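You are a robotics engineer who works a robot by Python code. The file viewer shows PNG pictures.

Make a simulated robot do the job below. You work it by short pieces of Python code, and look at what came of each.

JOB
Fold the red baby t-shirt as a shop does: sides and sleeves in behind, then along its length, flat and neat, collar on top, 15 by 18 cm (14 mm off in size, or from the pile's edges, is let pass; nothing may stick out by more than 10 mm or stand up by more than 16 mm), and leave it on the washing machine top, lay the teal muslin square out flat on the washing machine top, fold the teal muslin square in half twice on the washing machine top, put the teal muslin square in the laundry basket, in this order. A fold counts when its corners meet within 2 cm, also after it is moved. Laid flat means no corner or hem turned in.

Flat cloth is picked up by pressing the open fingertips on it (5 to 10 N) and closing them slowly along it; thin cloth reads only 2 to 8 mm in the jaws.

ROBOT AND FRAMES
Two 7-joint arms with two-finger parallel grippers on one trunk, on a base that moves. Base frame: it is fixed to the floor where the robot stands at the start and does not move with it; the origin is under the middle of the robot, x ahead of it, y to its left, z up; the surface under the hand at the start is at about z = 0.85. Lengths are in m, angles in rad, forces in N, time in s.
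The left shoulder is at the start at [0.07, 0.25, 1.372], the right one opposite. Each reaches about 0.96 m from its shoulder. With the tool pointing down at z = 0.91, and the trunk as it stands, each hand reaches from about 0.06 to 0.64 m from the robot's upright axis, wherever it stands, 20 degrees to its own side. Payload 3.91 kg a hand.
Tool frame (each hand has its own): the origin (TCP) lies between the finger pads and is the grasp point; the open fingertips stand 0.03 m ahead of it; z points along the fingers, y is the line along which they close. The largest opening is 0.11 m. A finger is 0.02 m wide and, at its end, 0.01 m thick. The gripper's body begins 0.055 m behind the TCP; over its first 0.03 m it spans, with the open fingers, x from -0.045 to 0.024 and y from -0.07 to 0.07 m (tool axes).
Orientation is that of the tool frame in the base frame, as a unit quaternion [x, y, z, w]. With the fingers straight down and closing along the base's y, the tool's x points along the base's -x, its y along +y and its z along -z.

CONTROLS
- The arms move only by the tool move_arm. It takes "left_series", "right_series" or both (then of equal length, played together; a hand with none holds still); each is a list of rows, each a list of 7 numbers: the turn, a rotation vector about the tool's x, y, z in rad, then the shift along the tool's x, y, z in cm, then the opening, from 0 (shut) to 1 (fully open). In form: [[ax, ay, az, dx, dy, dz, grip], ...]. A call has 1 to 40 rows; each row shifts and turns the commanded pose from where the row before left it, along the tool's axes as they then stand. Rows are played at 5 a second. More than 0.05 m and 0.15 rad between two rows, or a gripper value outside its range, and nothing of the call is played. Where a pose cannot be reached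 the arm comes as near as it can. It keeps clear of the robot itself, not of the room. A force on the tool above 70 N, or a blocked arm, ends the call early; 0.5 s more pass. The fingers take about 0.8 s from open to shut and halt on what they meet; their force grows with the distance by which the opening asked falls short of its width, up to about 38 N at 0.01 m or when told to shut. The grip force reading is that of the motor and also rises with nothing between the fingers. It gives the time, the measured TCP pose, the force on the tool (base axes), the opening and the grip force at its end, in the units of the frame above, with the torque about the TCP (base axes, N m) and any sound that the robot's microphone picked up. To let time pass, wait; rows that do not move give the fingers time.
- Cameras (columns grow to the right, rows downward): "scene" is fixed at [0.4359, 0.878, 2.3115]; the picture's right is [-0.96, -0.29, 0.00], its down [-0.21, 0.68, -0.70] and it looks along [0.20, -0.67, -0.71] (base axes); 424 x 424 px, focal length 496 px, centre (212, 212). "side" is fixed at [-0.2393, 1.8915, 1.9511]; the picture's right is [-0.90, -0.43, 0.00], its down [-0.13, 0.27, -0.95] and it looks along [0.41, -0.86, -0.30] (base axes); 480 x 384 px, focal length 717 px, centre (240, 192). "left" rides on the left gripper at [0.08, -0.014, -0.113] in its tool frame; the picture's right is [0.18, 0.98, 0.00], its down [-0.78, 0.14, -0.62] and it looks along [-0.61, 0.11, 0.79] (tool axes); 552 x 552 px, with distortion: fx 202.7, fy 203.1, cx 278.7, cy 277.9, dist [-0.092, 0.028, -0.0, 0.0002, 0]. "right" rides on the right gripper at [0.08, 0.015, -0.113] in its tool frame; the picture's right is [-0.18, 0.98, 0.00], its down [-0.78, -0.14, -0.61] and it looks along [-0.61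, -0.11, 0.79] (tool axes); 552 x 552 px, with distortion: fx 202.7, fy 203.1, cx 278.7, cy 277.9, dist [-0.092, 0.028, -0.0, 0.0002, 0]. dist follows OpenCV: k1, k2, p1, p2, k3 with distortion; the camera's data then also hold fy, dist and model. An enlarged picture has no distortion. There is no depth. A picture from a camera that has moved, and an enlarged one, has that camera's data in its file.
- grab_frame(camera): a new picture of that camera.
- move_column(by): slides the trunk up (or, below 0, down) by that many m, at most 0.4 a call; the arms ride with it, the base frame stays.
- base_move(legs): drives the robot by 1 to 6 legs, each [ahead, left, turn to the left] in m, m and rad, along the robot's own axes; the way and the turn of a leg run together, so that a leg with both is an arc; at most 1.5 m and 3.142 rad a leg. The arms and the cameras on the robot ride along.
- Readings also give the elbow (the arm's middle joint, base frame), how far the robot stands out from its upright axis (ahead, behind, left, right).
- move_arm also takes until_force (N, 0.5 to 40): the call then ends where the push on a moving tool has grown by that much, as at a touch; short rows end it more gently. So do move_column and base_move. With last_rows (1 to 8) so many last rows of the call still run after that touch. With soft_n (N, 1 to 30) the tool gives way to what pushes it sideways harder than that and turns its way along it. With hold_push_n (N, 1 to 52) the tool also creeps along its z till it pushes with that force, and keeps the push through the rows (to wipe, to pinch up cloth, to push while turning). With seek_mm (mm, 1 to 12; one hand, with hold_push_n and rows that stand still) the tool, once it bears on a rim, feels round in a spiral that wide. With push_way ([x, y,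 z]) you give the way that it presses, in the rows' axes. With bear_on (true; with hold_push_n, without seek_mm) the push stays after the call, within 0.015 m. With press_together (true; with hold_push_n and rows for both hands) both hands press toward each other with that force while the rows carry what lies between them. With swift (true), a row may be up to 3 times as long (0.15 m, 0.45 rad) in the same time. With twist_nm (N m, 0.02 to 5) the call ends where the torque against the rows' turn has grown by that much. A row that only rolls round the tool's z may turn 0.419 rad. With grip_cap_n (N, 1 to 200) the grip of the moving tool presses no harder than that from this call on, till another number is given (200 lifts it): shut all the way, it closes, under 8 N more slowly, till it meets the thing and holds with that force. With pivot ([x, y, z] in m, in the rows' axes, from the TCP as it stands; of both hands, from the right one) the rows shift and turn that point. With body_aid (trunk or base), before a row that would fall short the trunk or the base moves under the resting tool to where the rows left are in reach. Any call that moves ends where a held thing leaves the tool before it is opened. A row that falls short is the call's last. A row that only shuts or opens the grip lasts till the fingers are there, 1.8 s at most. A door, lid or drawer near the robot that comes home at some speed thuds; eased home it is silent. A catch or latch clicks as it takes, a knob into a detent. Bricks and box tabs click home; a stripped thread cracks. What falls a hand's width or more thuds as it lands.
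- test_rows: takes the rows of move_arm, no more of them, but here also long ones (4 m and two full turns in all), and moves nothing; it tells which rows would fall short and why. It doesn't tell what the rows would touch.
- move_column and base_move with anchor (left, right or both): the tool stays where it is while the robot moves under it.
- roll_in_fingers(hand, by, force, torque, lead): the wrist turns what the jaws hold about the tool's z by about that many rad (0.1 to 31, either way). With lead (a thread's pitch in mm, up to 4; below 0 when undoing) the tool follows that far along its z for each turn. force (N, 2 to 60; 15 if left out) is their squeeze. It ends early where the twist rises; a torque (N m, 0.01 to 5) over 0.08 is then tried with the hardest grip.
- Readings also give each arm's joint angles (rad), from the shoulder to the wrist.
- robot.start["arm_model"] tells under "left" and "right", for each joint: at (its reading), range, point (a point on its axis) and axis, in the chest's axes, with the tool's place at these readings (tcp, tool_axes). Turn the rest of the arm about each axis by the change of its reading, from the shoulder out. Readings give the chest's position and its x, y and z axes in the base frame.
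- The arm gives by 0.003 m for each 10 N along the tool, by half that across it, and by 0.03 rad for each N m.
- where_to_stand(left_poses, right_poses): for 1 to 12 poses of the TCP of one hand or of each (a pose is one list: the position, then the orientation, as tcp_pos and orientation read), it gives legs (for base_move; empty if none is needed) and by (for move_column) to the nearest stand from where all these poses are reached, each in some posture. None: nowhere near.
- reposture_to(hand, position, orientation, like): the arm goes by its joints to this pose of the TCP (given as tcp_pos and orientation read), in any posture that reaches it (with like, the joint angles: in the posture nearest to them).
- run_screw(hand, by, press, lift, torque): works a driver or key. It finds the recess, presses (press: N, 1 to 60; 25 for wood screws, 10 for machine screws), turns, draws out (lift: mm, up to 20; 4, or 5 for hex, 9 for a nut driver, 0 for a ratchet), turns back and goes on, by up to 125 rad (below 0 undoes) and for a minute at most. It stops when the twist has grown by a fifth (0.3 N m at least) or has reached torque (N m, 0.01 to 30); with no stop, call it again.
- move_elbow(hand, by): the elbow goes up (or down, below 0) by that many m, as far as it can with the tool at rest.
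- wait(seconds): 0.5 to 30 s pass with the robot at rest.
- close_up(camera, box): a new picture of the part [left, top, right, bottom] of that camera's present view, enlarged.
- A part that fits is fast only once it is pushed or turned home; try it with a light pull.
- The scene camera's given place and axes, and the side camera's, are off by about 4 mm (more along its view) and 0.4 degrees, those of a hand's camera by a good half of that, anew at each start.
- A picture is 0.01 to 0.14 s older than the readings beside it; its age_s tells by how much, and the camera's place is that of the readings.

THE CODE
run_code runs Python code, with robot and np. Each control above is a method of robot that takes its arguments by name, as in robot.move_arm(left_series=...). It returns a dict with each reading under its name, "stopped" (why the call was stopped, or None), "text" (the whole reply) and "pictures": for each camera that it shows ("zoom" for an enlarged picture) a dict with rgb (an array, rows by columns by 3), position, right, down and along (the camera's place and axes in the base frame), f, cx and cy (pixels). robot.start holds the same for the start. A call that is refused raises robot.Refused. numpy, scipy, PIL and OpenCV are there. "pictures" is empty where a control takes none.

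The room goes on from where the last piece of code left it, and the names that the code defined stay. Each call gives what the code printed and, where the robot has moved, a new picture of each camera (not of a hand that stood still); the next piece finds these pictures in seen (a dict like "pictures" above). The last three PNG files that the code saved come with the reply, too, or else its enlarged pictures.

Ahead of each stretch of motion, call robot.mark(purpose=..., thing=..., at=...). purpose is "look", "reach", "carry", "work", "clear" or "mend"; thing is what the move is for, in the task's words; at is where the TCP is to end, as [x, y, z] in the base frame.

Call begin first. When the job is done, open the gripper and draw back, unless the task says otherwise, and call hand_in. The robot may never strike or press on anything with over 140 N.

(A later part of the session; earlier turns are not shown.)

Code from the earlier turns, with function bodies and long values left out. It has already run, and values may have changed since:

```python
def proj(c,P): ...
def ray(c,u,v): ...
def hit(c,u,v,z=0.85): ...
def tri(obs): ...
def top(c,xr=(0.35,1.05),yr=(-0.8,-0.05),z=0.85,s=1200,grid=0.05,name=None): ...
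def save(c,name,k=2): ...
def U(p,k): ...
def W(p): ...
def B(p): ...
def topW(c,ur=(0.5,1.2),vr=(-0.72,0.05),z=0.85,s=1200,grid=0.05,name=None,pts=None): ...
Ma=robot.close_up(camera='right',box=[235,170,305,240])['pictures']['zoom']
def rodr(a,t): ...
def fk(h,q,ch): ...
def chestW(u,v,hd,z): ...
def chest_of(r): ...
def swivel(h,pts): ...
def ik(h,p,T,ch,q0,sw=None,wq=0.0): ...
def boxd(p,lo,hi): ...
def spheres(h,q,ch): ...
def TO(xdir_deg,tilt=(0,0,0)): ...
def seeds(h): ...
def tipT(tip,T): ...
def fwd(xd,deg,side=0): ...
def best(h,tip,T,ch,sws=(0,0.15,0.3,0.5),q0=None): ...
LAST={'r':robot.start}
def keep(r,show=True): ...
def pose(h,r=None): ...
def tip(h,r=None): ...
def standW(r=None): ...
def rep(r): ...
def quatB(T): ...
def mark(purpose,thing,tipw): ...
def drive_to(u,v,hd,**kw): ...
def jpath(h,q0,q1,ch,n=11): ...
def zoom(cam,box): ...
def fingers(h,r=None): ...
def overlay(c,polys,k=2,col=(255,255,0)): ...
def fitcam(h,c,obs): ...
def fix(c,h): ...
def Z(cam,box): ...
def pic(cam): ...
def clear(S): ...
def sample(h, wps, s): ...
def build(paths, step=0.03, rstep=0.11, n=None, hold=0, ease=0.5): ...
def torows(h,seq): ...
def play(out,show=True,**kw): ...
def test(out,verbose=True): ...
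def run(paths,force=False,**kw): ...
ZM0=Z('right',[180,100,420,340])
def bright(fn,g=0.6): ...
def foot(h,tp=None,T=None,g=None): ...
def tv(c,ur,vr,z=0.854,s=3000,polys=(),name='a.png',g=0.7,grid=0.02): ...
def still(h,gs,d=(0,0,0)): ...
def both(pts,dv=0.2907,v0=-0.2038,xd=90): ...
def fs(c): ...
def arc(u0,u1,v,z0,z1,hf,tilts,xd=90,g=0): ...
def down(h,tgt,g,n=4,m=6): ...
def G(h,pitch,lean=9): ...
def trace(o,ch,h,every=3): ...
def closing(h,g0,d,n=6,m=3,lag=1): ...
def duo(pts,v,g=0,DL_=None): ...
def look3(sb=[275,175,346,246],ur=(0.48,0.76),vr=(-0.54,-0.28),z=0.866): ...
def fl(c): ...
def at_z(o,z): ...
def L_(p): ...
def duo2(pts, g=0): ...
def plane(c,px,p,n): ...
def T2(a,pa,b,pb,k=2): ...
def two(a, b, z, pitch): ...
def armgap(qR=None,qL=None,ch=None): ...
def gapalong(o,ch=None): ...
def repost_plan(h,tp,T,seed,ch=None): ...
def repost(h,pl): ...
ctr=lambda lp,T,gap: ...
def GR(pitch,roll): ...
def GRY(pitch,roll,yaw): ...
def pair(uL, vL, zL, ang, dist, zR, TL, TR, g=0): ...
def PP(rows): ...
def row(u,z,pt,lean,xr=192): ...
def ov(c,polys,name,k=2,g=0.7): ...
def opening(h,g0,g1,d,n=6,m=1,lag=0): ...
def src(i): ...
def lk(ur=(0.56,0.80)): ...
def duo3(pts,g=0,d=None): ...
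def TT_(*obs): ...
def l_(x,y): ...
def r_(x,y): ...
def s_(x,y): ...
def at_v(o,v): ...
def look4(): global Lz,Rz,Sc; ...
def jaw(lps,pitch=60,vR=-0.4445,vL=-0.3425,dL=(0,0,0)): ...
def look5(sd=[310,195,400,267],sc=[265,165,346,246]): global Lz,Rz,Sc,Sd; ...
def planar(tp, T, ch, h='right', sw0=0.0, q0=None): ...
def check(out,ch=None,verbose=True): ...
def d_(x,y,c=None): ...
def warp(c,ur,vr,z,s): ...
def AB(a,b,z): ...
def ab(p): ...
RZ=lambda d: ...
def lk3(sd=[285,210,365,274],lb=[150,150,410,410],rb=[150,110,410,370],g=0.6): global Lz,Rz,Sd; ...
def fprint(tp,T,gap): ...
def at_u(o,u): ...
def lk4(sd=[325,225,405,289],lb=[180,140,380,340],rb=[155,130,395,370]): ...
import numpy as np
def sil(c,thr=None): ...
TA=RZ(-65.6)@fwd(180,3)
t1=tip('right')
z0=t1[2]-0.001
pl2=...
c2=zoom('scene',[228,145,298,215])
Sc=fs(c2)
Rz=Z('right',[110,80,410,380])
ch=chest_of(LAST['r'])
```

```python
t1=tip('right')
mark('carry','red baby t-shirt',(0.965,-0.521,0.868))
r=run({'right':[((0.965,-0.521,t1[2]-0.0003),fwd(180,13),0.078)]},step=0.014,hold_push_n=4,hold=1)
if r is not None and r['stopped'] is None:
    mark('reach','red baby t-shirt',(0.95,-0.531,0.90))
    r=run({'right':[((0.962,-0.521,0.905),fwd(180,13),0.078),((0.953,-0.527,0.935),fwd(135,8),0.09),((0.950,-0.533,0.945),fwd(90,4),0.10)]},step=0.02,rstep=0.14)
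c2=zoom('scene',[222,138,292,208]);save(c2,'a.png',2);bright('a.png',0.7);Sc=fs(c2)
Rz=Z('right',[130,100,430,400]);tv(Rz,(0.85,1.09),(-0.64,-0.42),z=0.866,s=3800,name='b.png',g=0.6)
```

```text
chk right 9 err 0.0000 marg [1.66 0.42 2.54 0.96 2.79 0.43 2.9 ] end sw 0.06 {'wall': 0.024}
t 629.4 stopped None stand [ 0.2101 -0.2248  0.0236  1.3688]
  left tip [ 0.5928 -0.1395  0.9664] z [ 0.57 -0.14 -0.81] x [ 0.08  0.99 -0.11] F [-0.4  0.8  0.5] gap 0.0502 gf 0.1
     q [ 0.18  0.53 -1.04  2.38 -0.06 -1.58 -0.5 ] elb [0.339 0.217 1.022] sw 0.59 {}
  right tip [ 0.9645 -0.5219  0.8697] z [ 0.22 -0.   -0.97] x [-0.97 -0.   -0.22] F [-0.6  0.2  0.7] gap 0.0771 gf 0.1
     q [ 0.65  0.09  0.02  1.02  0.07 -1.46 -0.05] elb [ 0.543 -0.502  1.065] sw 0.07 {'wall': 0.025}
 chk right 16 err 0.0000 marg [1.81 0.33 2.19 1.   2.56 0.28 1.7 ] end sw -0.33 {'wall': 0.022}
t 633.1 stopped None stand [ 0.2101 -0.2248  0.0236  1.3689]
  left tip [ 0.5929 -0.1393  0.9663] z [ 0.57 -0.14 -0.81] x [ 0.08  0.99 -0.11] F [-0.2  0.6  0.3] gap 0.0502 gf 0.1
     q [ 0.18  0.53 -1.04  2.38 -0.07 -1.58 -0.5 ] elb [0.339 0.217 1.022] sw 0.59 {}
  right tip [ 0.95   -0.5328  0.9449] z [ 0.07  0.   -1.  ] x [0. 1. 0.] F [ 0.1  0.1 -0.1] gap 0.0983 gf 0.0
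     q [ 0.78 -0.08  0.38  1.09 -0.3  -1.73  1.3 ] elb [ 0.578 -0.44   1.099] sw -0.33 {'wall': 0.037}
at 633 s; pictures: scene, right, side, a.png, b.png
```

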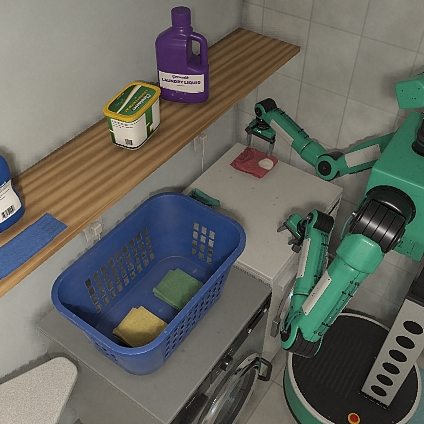

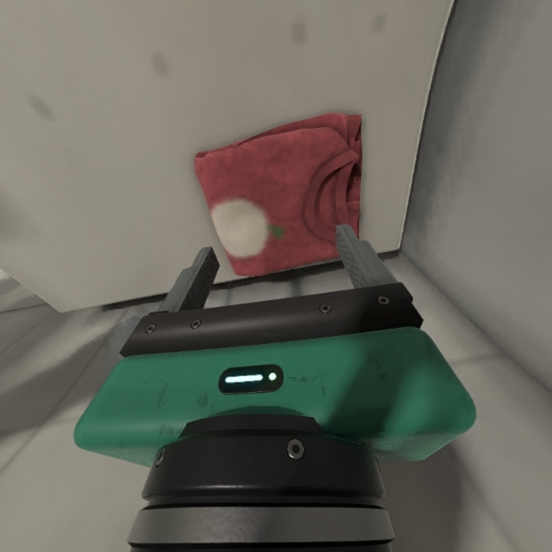

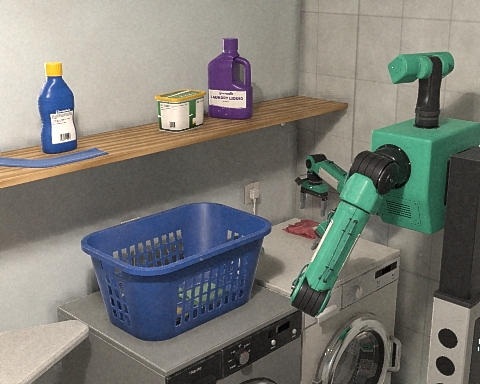

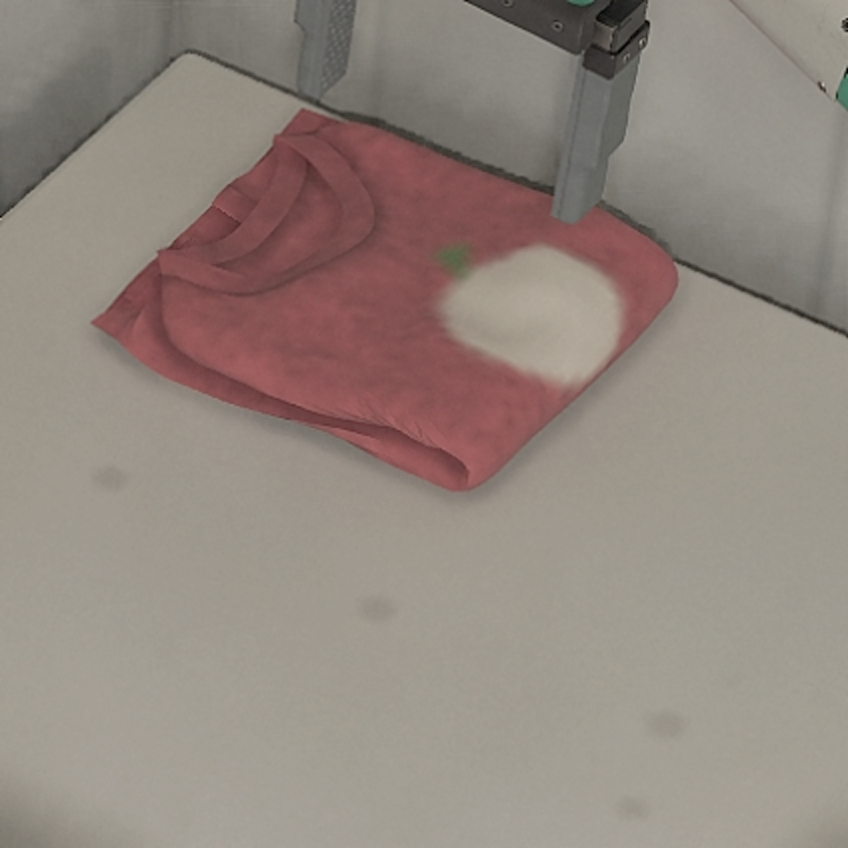

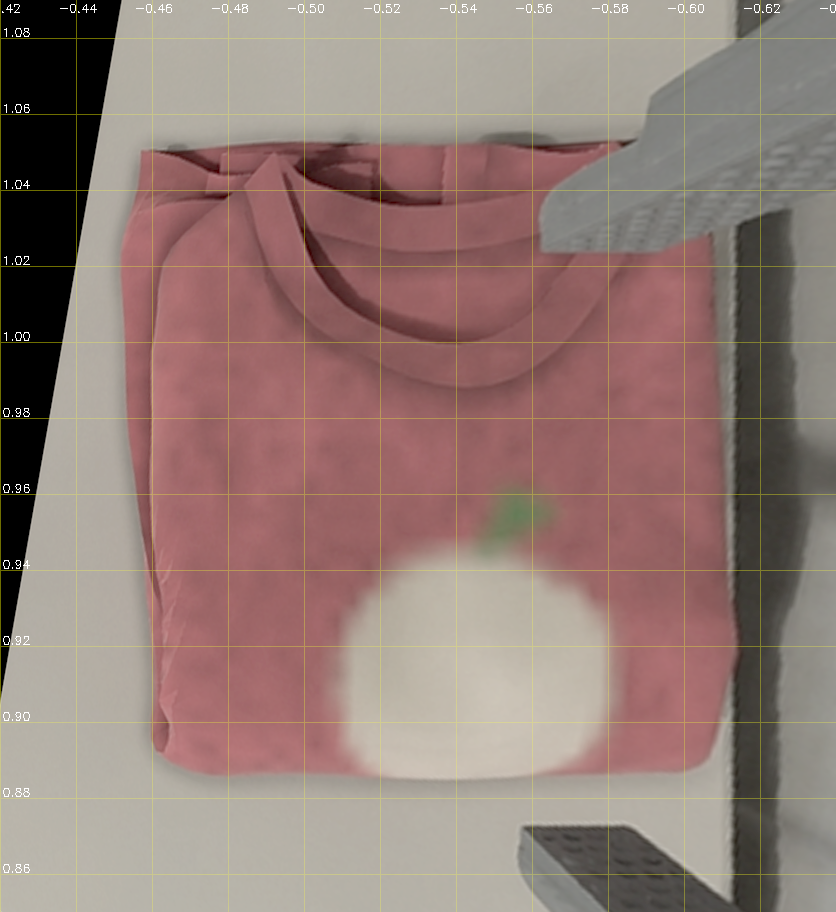

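```python
Rz=Z('right',[180,95,380,295]);save(Rz,'a.png',2);bright('a.png',0.6)
c2=zoom('scene',[226,142,284,182]);save(c2,'b.png',2);bright('b.png',0.7);Sc=fs(c2);print(c2['rgb'].shape)
tv(Sc,(0.85,1.09),(-0.64,-0.42),z=0.858,s=3800,name='c.png',g=0.6)
print(W(Rz['position']),W(Sc['position']))
```

```text
(424, 424, 3)
[ 0.9577 -0.4549  1.0883] [0.1123 0.9921 2.3115]
at 633 s; pictures: a.png, b.png, c.png
```

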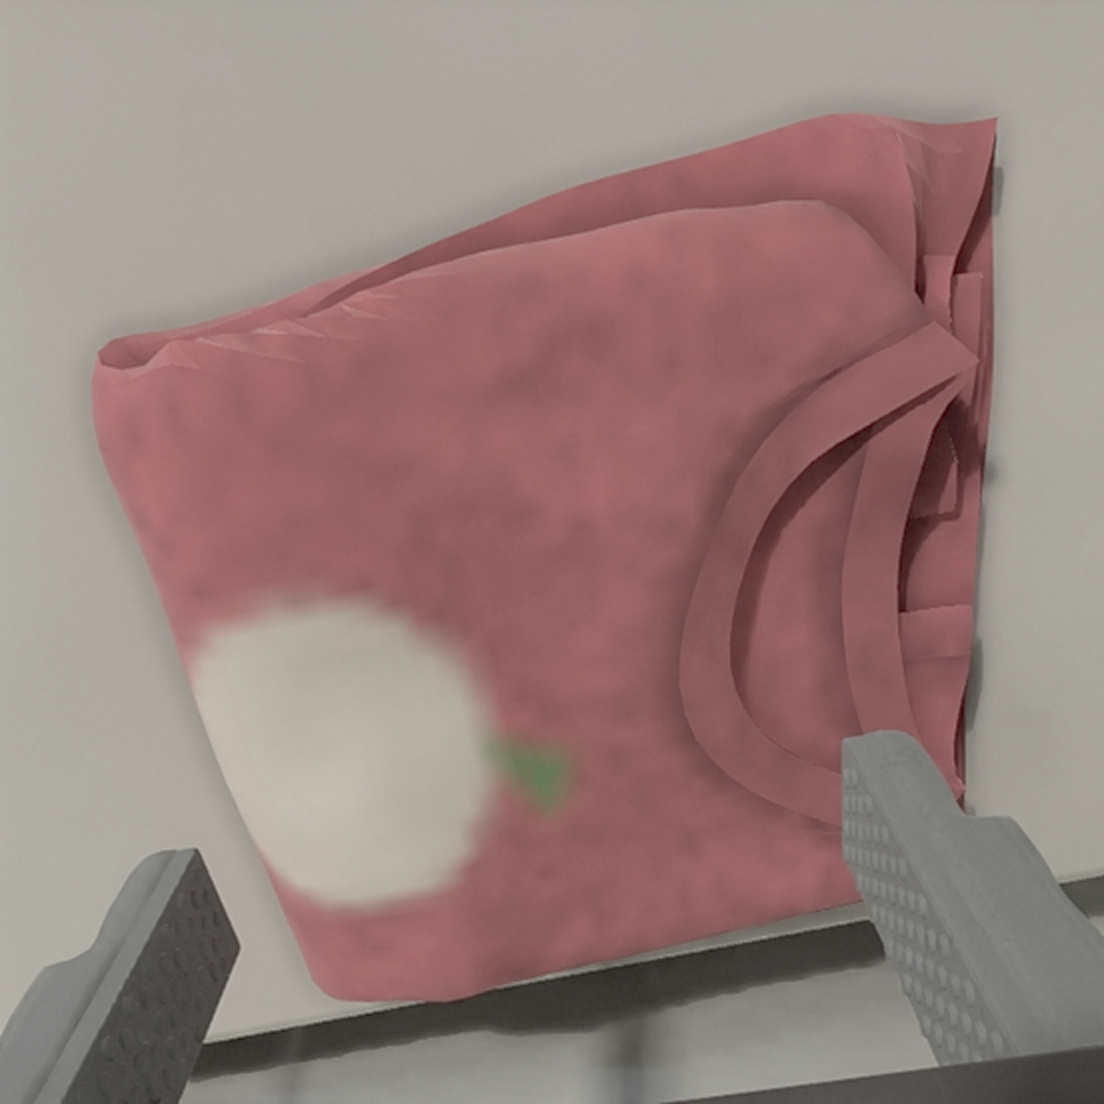

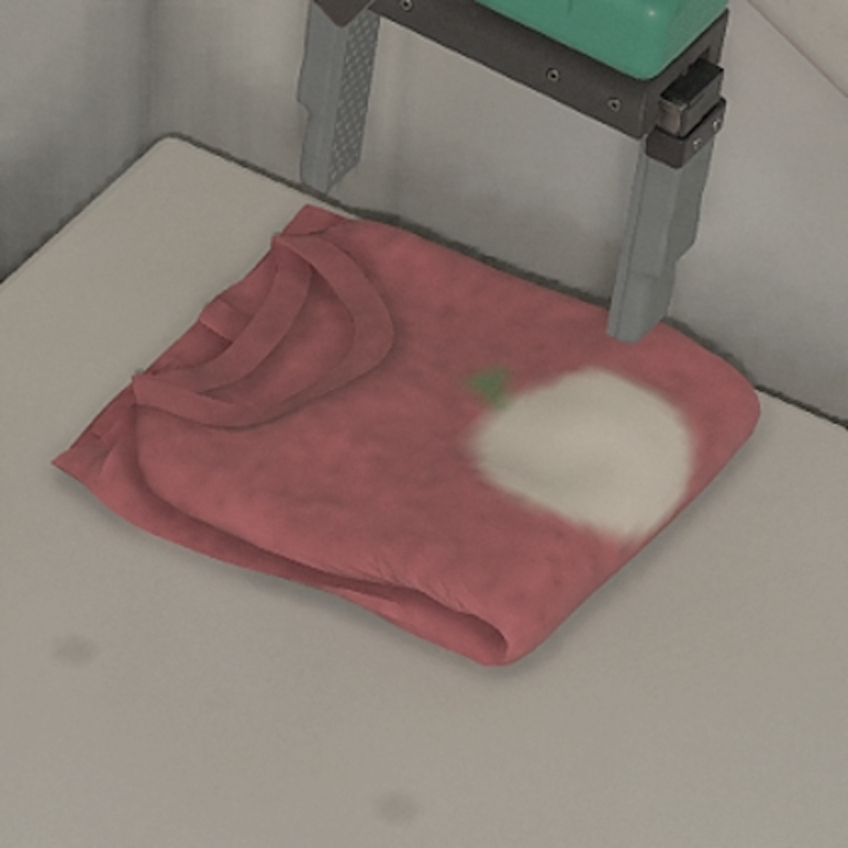

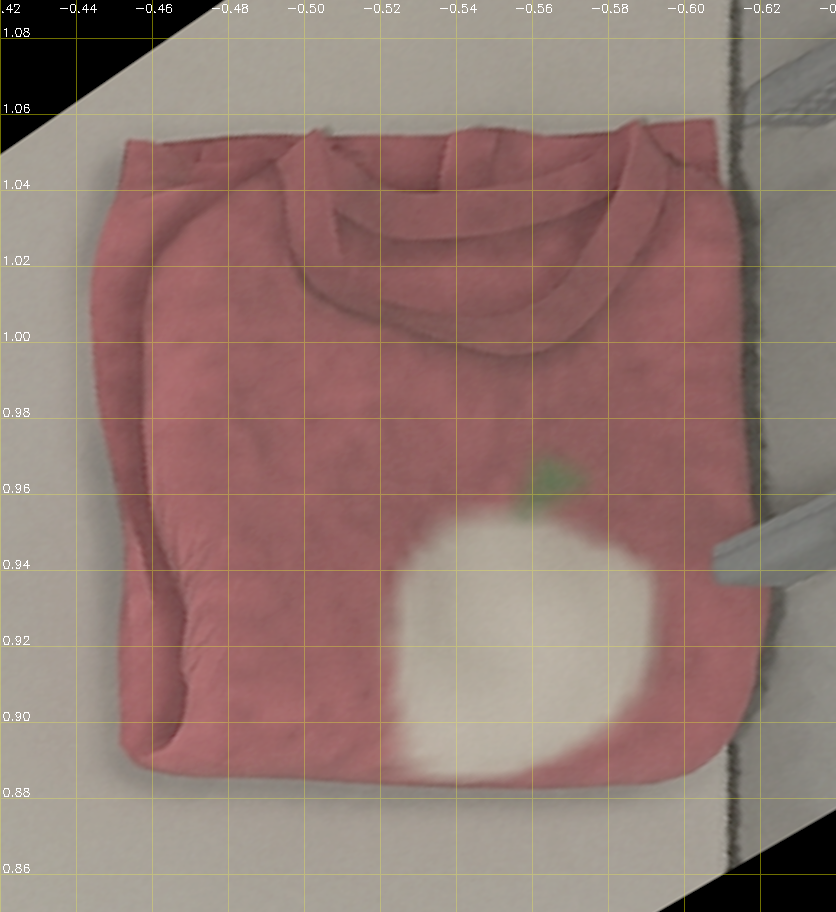

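```python
SHIRT_R=dict(Rz);SHIRT_S=dict(Sc)
cl=Z('left',[352,108,477,233]);Lz=fl(cl);save(cl,'a.png',2);bright('a.png',0.55)
c2=zoom('scene',[180,175,230,225]);save(c2,'b.png',2);bright('b.png',0.7);Sc=fs(c2)
tv(Lz,(0.88,1.16),(-0.28,0.02),z=0.865,s=3000,name='c.png',g=0.55)
print(W(Lz['position']))
```

```text
[ 0.5124 -0.0272  1.0688]
at 633 s; pictures: a.png, b.png, c.png
```

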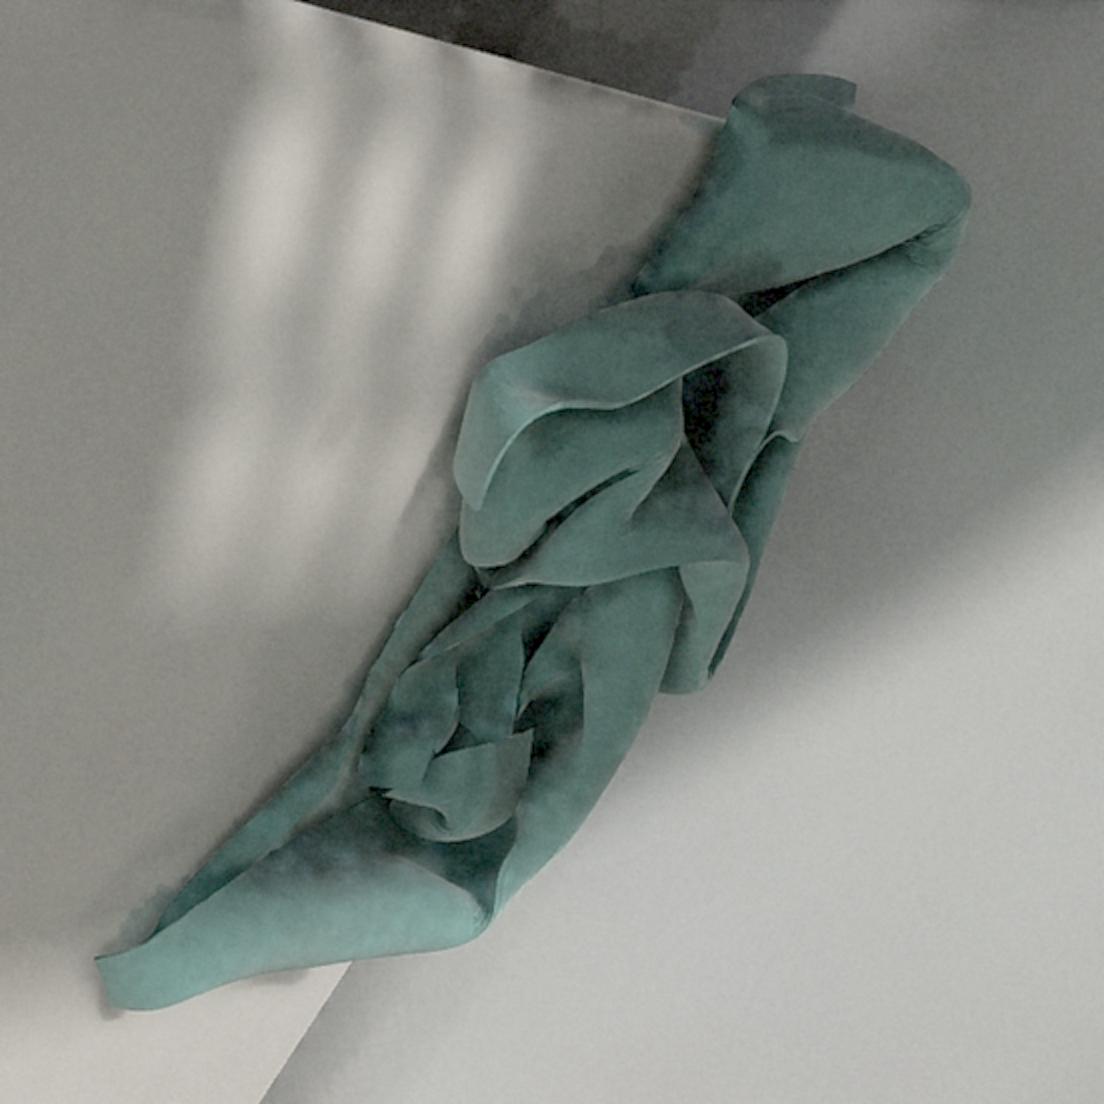

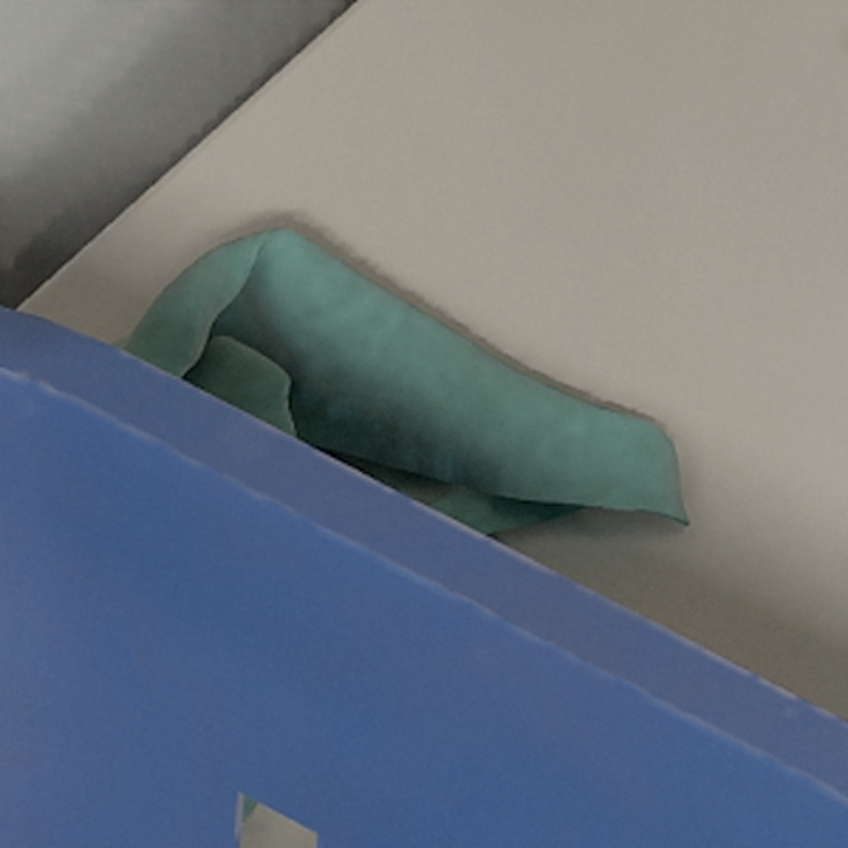

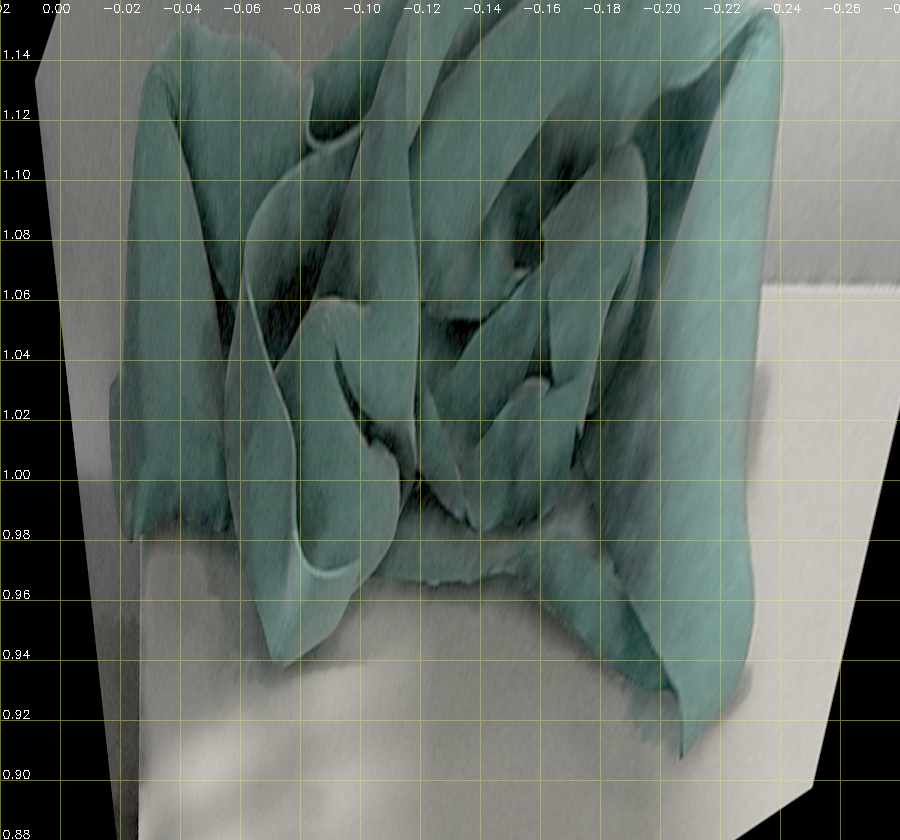

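```python
def l2(x,y): return (Lz,*U((x,y),2))
def r2(x,y): return (Rz,*U((x,y),2))
print('A',TT_(l2(95,957),s_(688,524)),'fold end',TT_(l2(135,1010),s_(655,422)))
mark('reach','teal muslin square',(0.935,-0.215,0.858))
r=run({'right':[((0.935,-0.40,0.955),fwd(90,8),0.07),((0.925,-0.225,0.925),fwd(90,12),0.045)]},step=0.035)
Rz=Z('right',[170,60,450,340]);save(Rz,'a.png',2);bright('a.png',0.55)
tv(Rz,(0.88,1.14),(-0.28,0.0),z=0.862,s=3200,name='b.png',g=0.55)
```

```text
A (array([ 0.9396, -0.2212,  0.8483]), array([0.1, 0.1])) fold end (array([ 0.9619, -0.2382,  0.8567]), array([0.4, 0.4]))
 chk right 11 err 0.0000 marg [1.81 0.01 2.2  1.04 2.43 0.27 1.21] end sw -0.32 {'wall': 0.054}
t 635.8 stopped None stand [ 0.2101 -0.2248  0.0236  1.3684]
  left tip [ 0.5929 -0.1389  0.9663] z [ 0.57 -0.14 -0.81] x [ 0.08  0.99 -0.11] F [0.1 0.4 0.4] gap 0.0502 gf 0.0
     q [ 0.18  0.53 -1.04  2.38 -0.06 -1.58 -0.5 ] elb [0.339 0.217 1.022] sw 0.58 {}
  right tip [ 0.9243 -0.2247  0.9238] z [ 0.21 -0.   -0.98] x [-0.  1. -0.] F [ 0.1  0.3 -0.2] gap 0.0441 gf 0.0
     q [ 0.67 -0.23 -0.3   1.09 -0.07 -1.6   1.96] elb [ 0.539 -0.368  1.077] sw 0.02 {}
at 636 s; pictures: scene, right, side, a.png, b.png
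```

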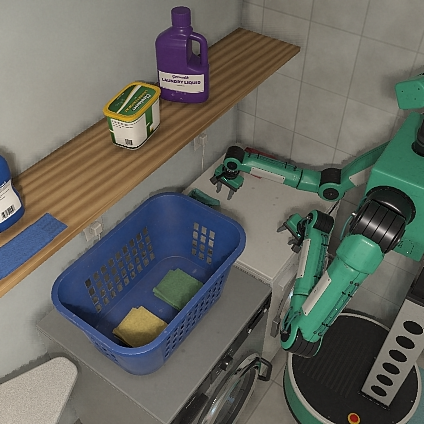

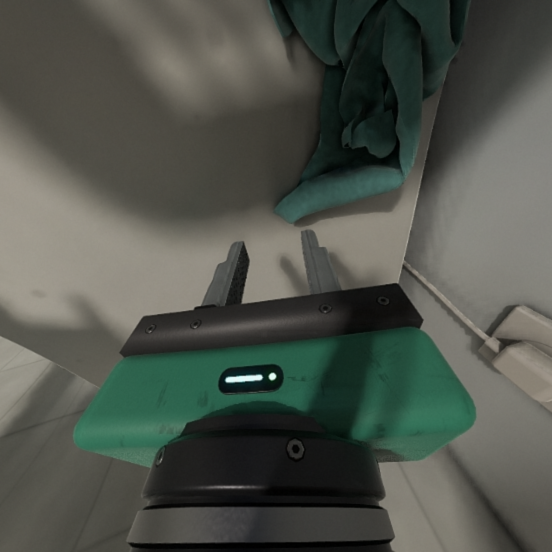

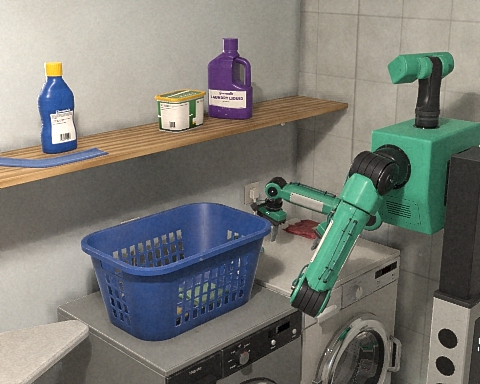

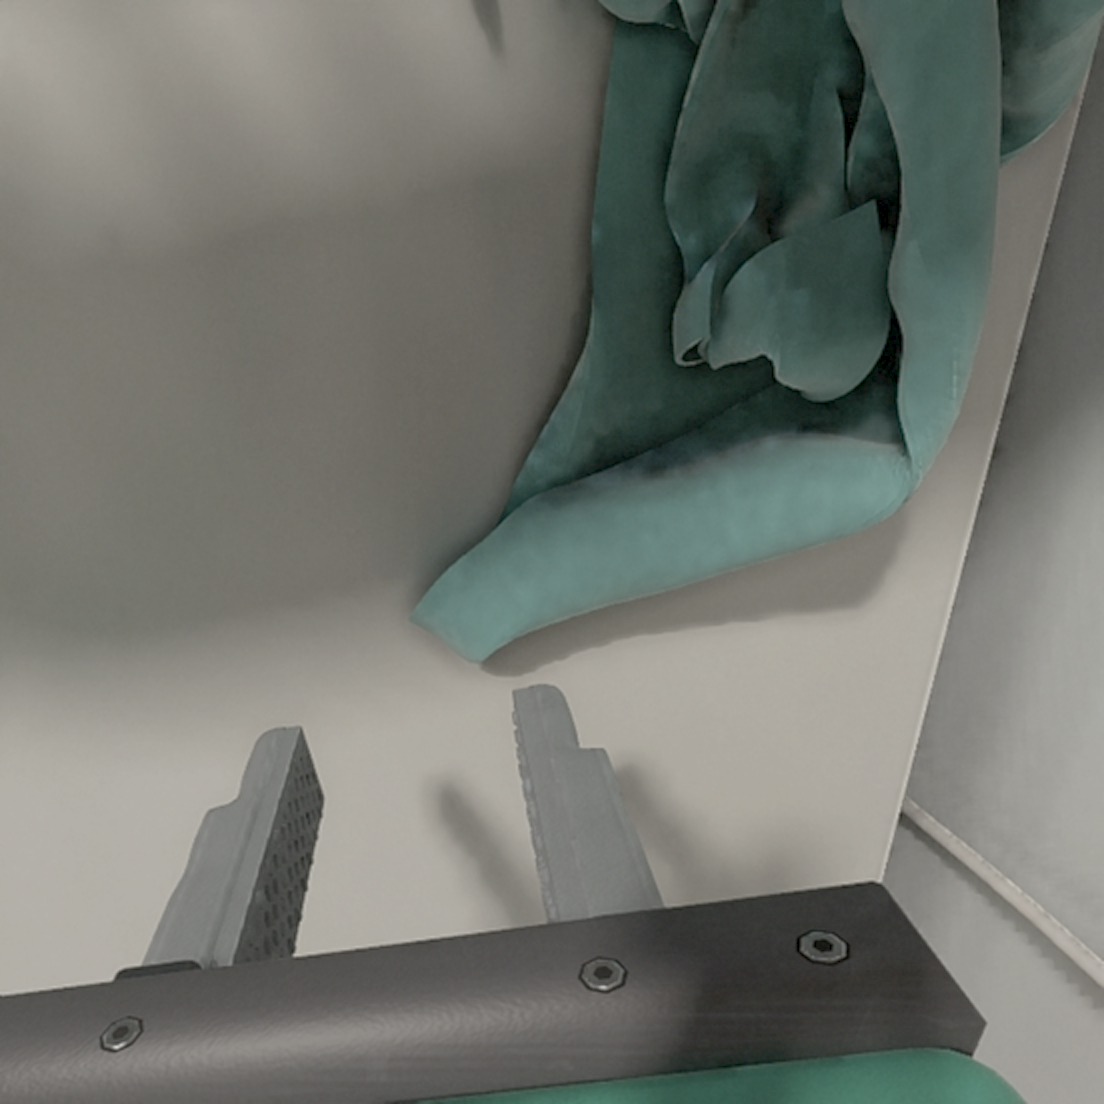

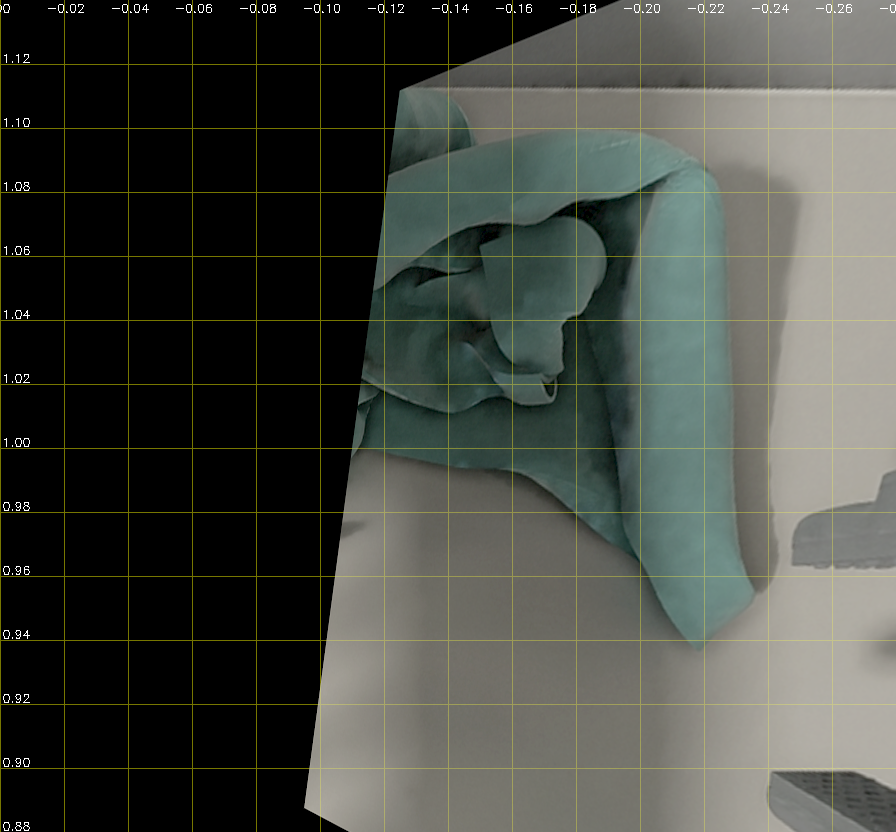

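```python
TA=fwd(90,2)
r=run({'right':[((0.940,-0.218,0.895),fwd(90,5),0.03),((0.944,-0.216,0.872),TA,0.026)]},step=0.015,hold=1)
Rz0=dict(Rz)
Rz=Z('right',[215,160,355,300]);save(Rz,'a.png',2);bright('a.png',0.55)
tv(Rz,(0.91,1.01),(-0.26,-0.16),z=0.857,s=8000,name='b.png',g=0.55,grid=0.01,polys=fprint((0.944,-0.216,0.857),TA,0.026))
```

```text
chk right 6 err 0.0000 marg [1.87 0.13 2.28 0.51 2.81 0.43 1.04] end sw 0.02 {}
t 637.8 stopped None stand [ 0.2101 -0.2248  0.0236  1.3684]
  left tip [ 0.593  -0.1387  0.9662] z [ 0.57 -0.14 -0.81] x [ 0.08  0.99 -0.11] F [0.2 0.7 0.2] gap 0.0502 gf 0.0
     q [ 0.18  0.53 -1.04  2.38 -0.06 -1.58 -0.5 ] elb [0.339 0.217 1.022] sw 0.58 {}
  right tip [ 0.944  -0.2162  0.8733] z [ 0.03 -0.   -1.  ] x [-0.  1. -0.] F [-0.5  0.5 -0.2] gap 0.0273 gf 0.1
     q [ 0.88 -0.27 -0.22  0.59 -0.01 -1.47  1.94] elb [ 0.591 -0.352  1.141] sw 0.01 {}
at 638 s; pictures: scene, right, side, a.png, b.png
```

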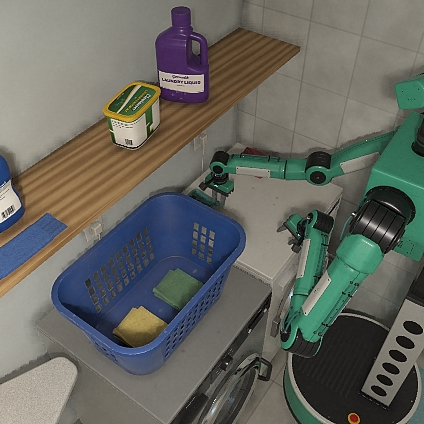

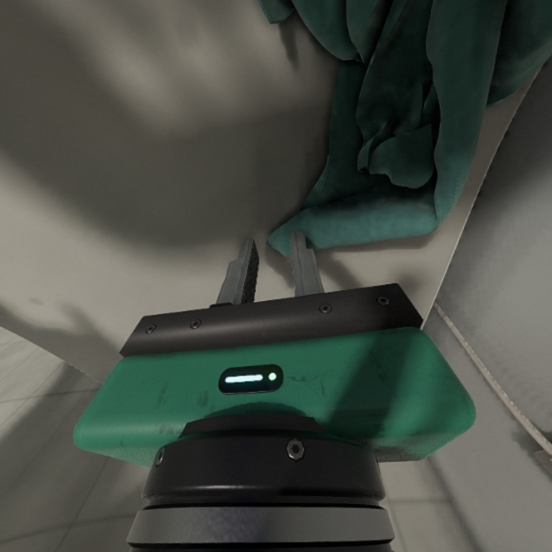

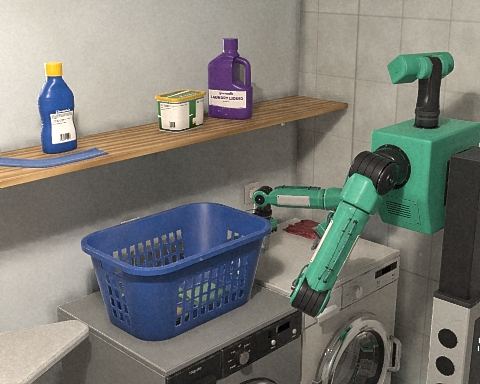

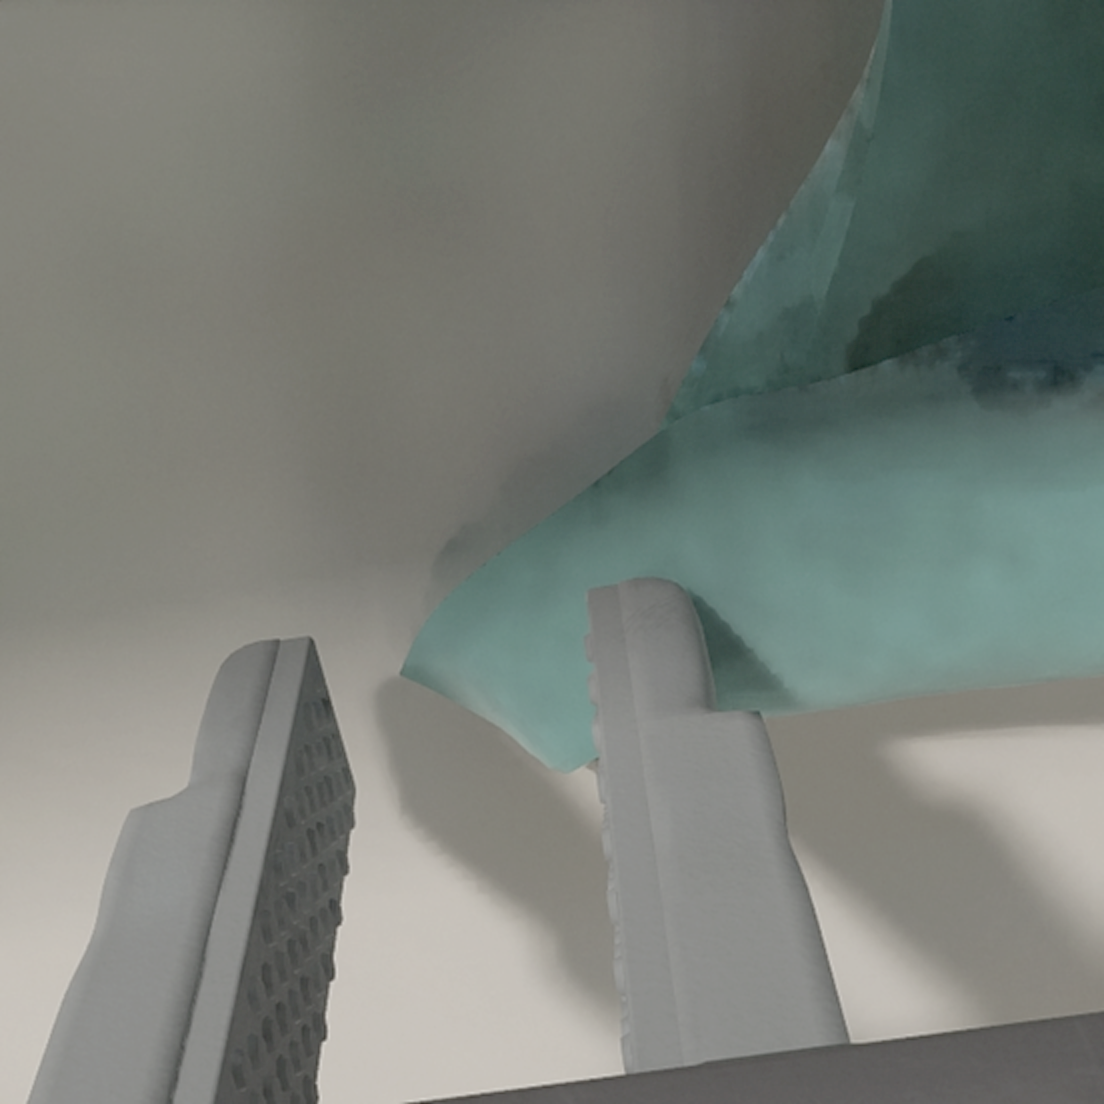

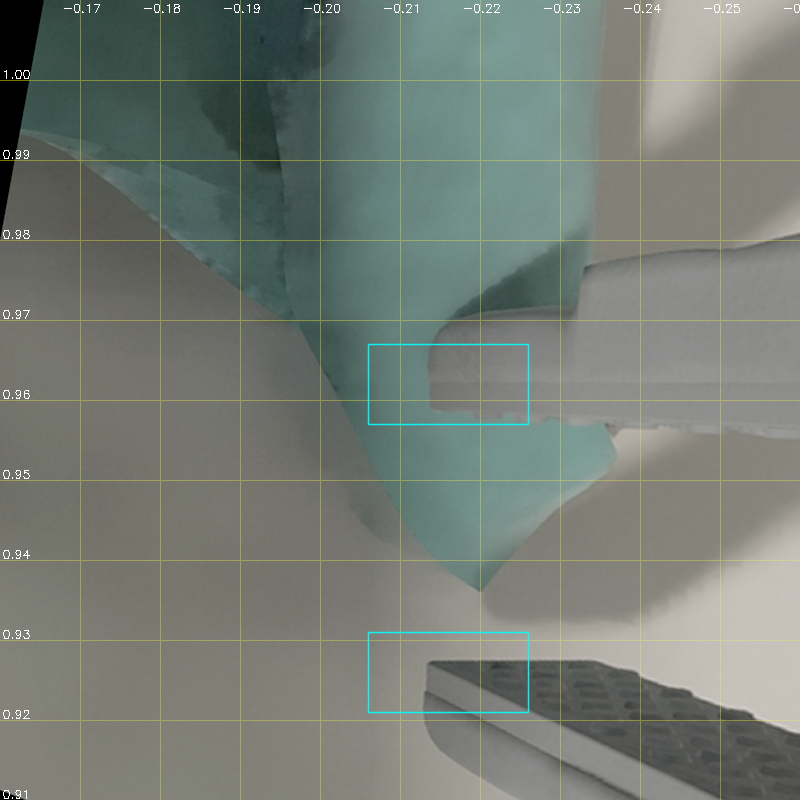

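```python
r=run({'right':[((0.943,-0.218,0.850),TA,0.027)]},step=0.006,until_force=3)
r=play({'right':still('right',[0.027]*4)},hold_push_n=6)
Rz=Z('right',[215,160,355,300]);save(Rz,'a.png',2);bright('a.png',0.55)
```

```text
chk right 5 err 0.0000 marg [2.05 0.13 2.35 0.43 2.86 0.57 1.06] end sw 0.01 {'top': 0.069}
t 639.3 stopped stopped in row 5 (right hand): the force on the tool changed by as much as was asked; the commanded pose now lies on the row's line, as far along as the tool got stand [ 0.2101 -0.2248  0.0236  1.3682]
  left tip [ 0.5935 -0.1386  0.9663] z [ 0.57 -0.14 -0.81] x [ 0.08  0.99 -0.11] F [-0.2  0.8  0.7] gap 0.0502 gf 0.0
     q [ 0.18  0.53 -1.04  2.38 -0.06 -1.58 -0.5 ] elb [0.339 0.217 1.022] sw 0.58 {}
  right tip [ 0.9434 -0.2176  0.8592] z [ 0.03 -0.   -1.  ] x [-0.  1. -0.] F [-0.3  0.5  0.9] gap 0.0273 gf 0.6
     q [ 0.89 -0.27 -0.22  0.54 -0.01 -1.43  1.94] elb [ 0.592 -0.352  1.142] sw 0.01 {}
t 640.3 stopped None stand [ 0.2101 -0.2248  0.0236  1.3684]
  left tip [ 0.5927 -0.1388  0.9661] z [ 0.57 -0.14 -0.81] x [ 0.08  0.99 -0.11] F [-0.4  0.7  0.5] gap 0.0502 gf 0.0
     q [ 0.18  0.53 -1.04  2.38 -0.06 -1.58 -0.5 ] elb [0.339 0.217 1.022] sw 0.59 {}
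  right tip [ 0.9438 -0.2176  0.8583] z [ 0.04 -0.   -1.  ] x [-0.  1. -0.] F [-1.4  0.1  6.3] gap 0.027 gf 0.1
     q [ 0.89 -0.27 -0.22  0.53 -0.01 -1.42  1.94] elb [ 0.593 -0.351  1.144] sw 0.01 {'top': 0.079}
at 640 s; pictures: scene, right, side, a.png
```

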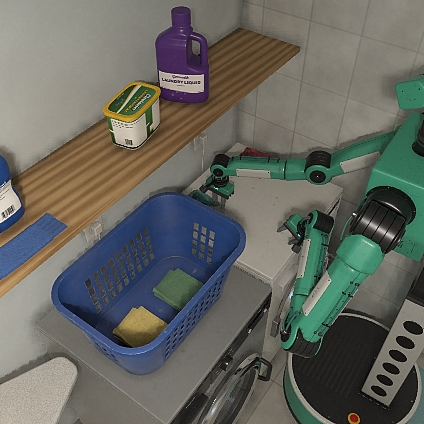

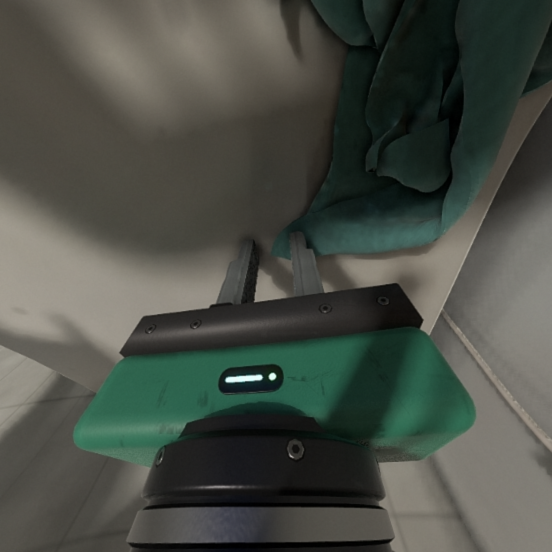

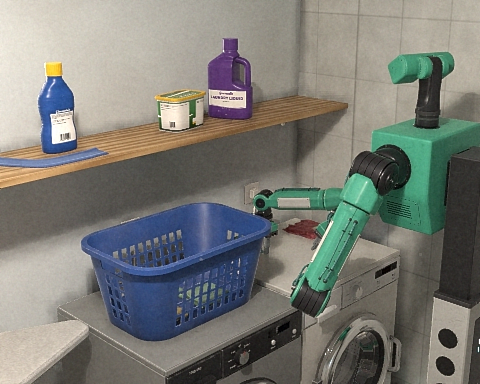

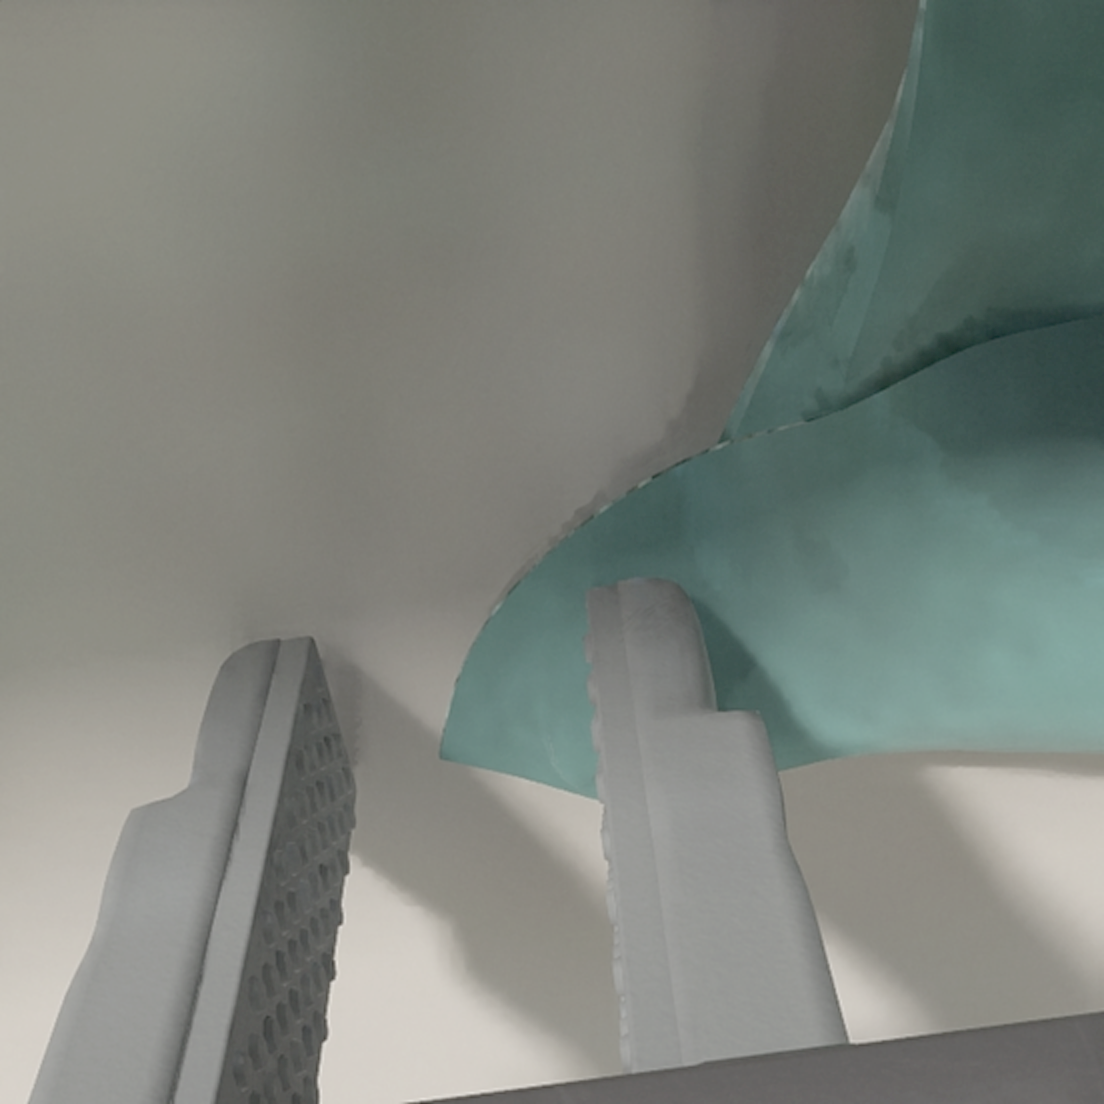

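```python
r=play({'right':closing('right',0.027,(0,0,0),n=5,m=3)},hold_push_n=4)
Rz=Z('right',[215,160,355,300]);save(Rz,'a.png',2);bright('a.png',0.55)
```

```text
t 647.5 stopped None stand [ 0.2101 -0.2248  0.0236  1.3683]
  left tip [ 0.5929 -0.1388  0.9662] z [ 0.57 -0.14 -0.81] x [ 0.08  0.99 -0.11] F [-0.2  0.8  0.2] gap 0.0502 gf 0.0
     q [ 0.18  0.53 -1.04  2.38 -0.06 -1.58 -0.5 ] elb [0.339 0.217 1.022] sw 0.58 {}
  right tip [ 0.9441 -0.2176  0.8587] z [ 0.04 -0.   -1.  ] x [-0.  1. -0.] F [1.3 0.6 4.3] gap 0.0 gf 1.8
     q [ 0.89 -0.27 -0.22  0.54 -0.01 -1.42  1.94] elb [ 0.592 -0.352  1.142] sw 0.01 {'top': 0.079}
at 648 s; pictures: scene, right, side, a.png
```

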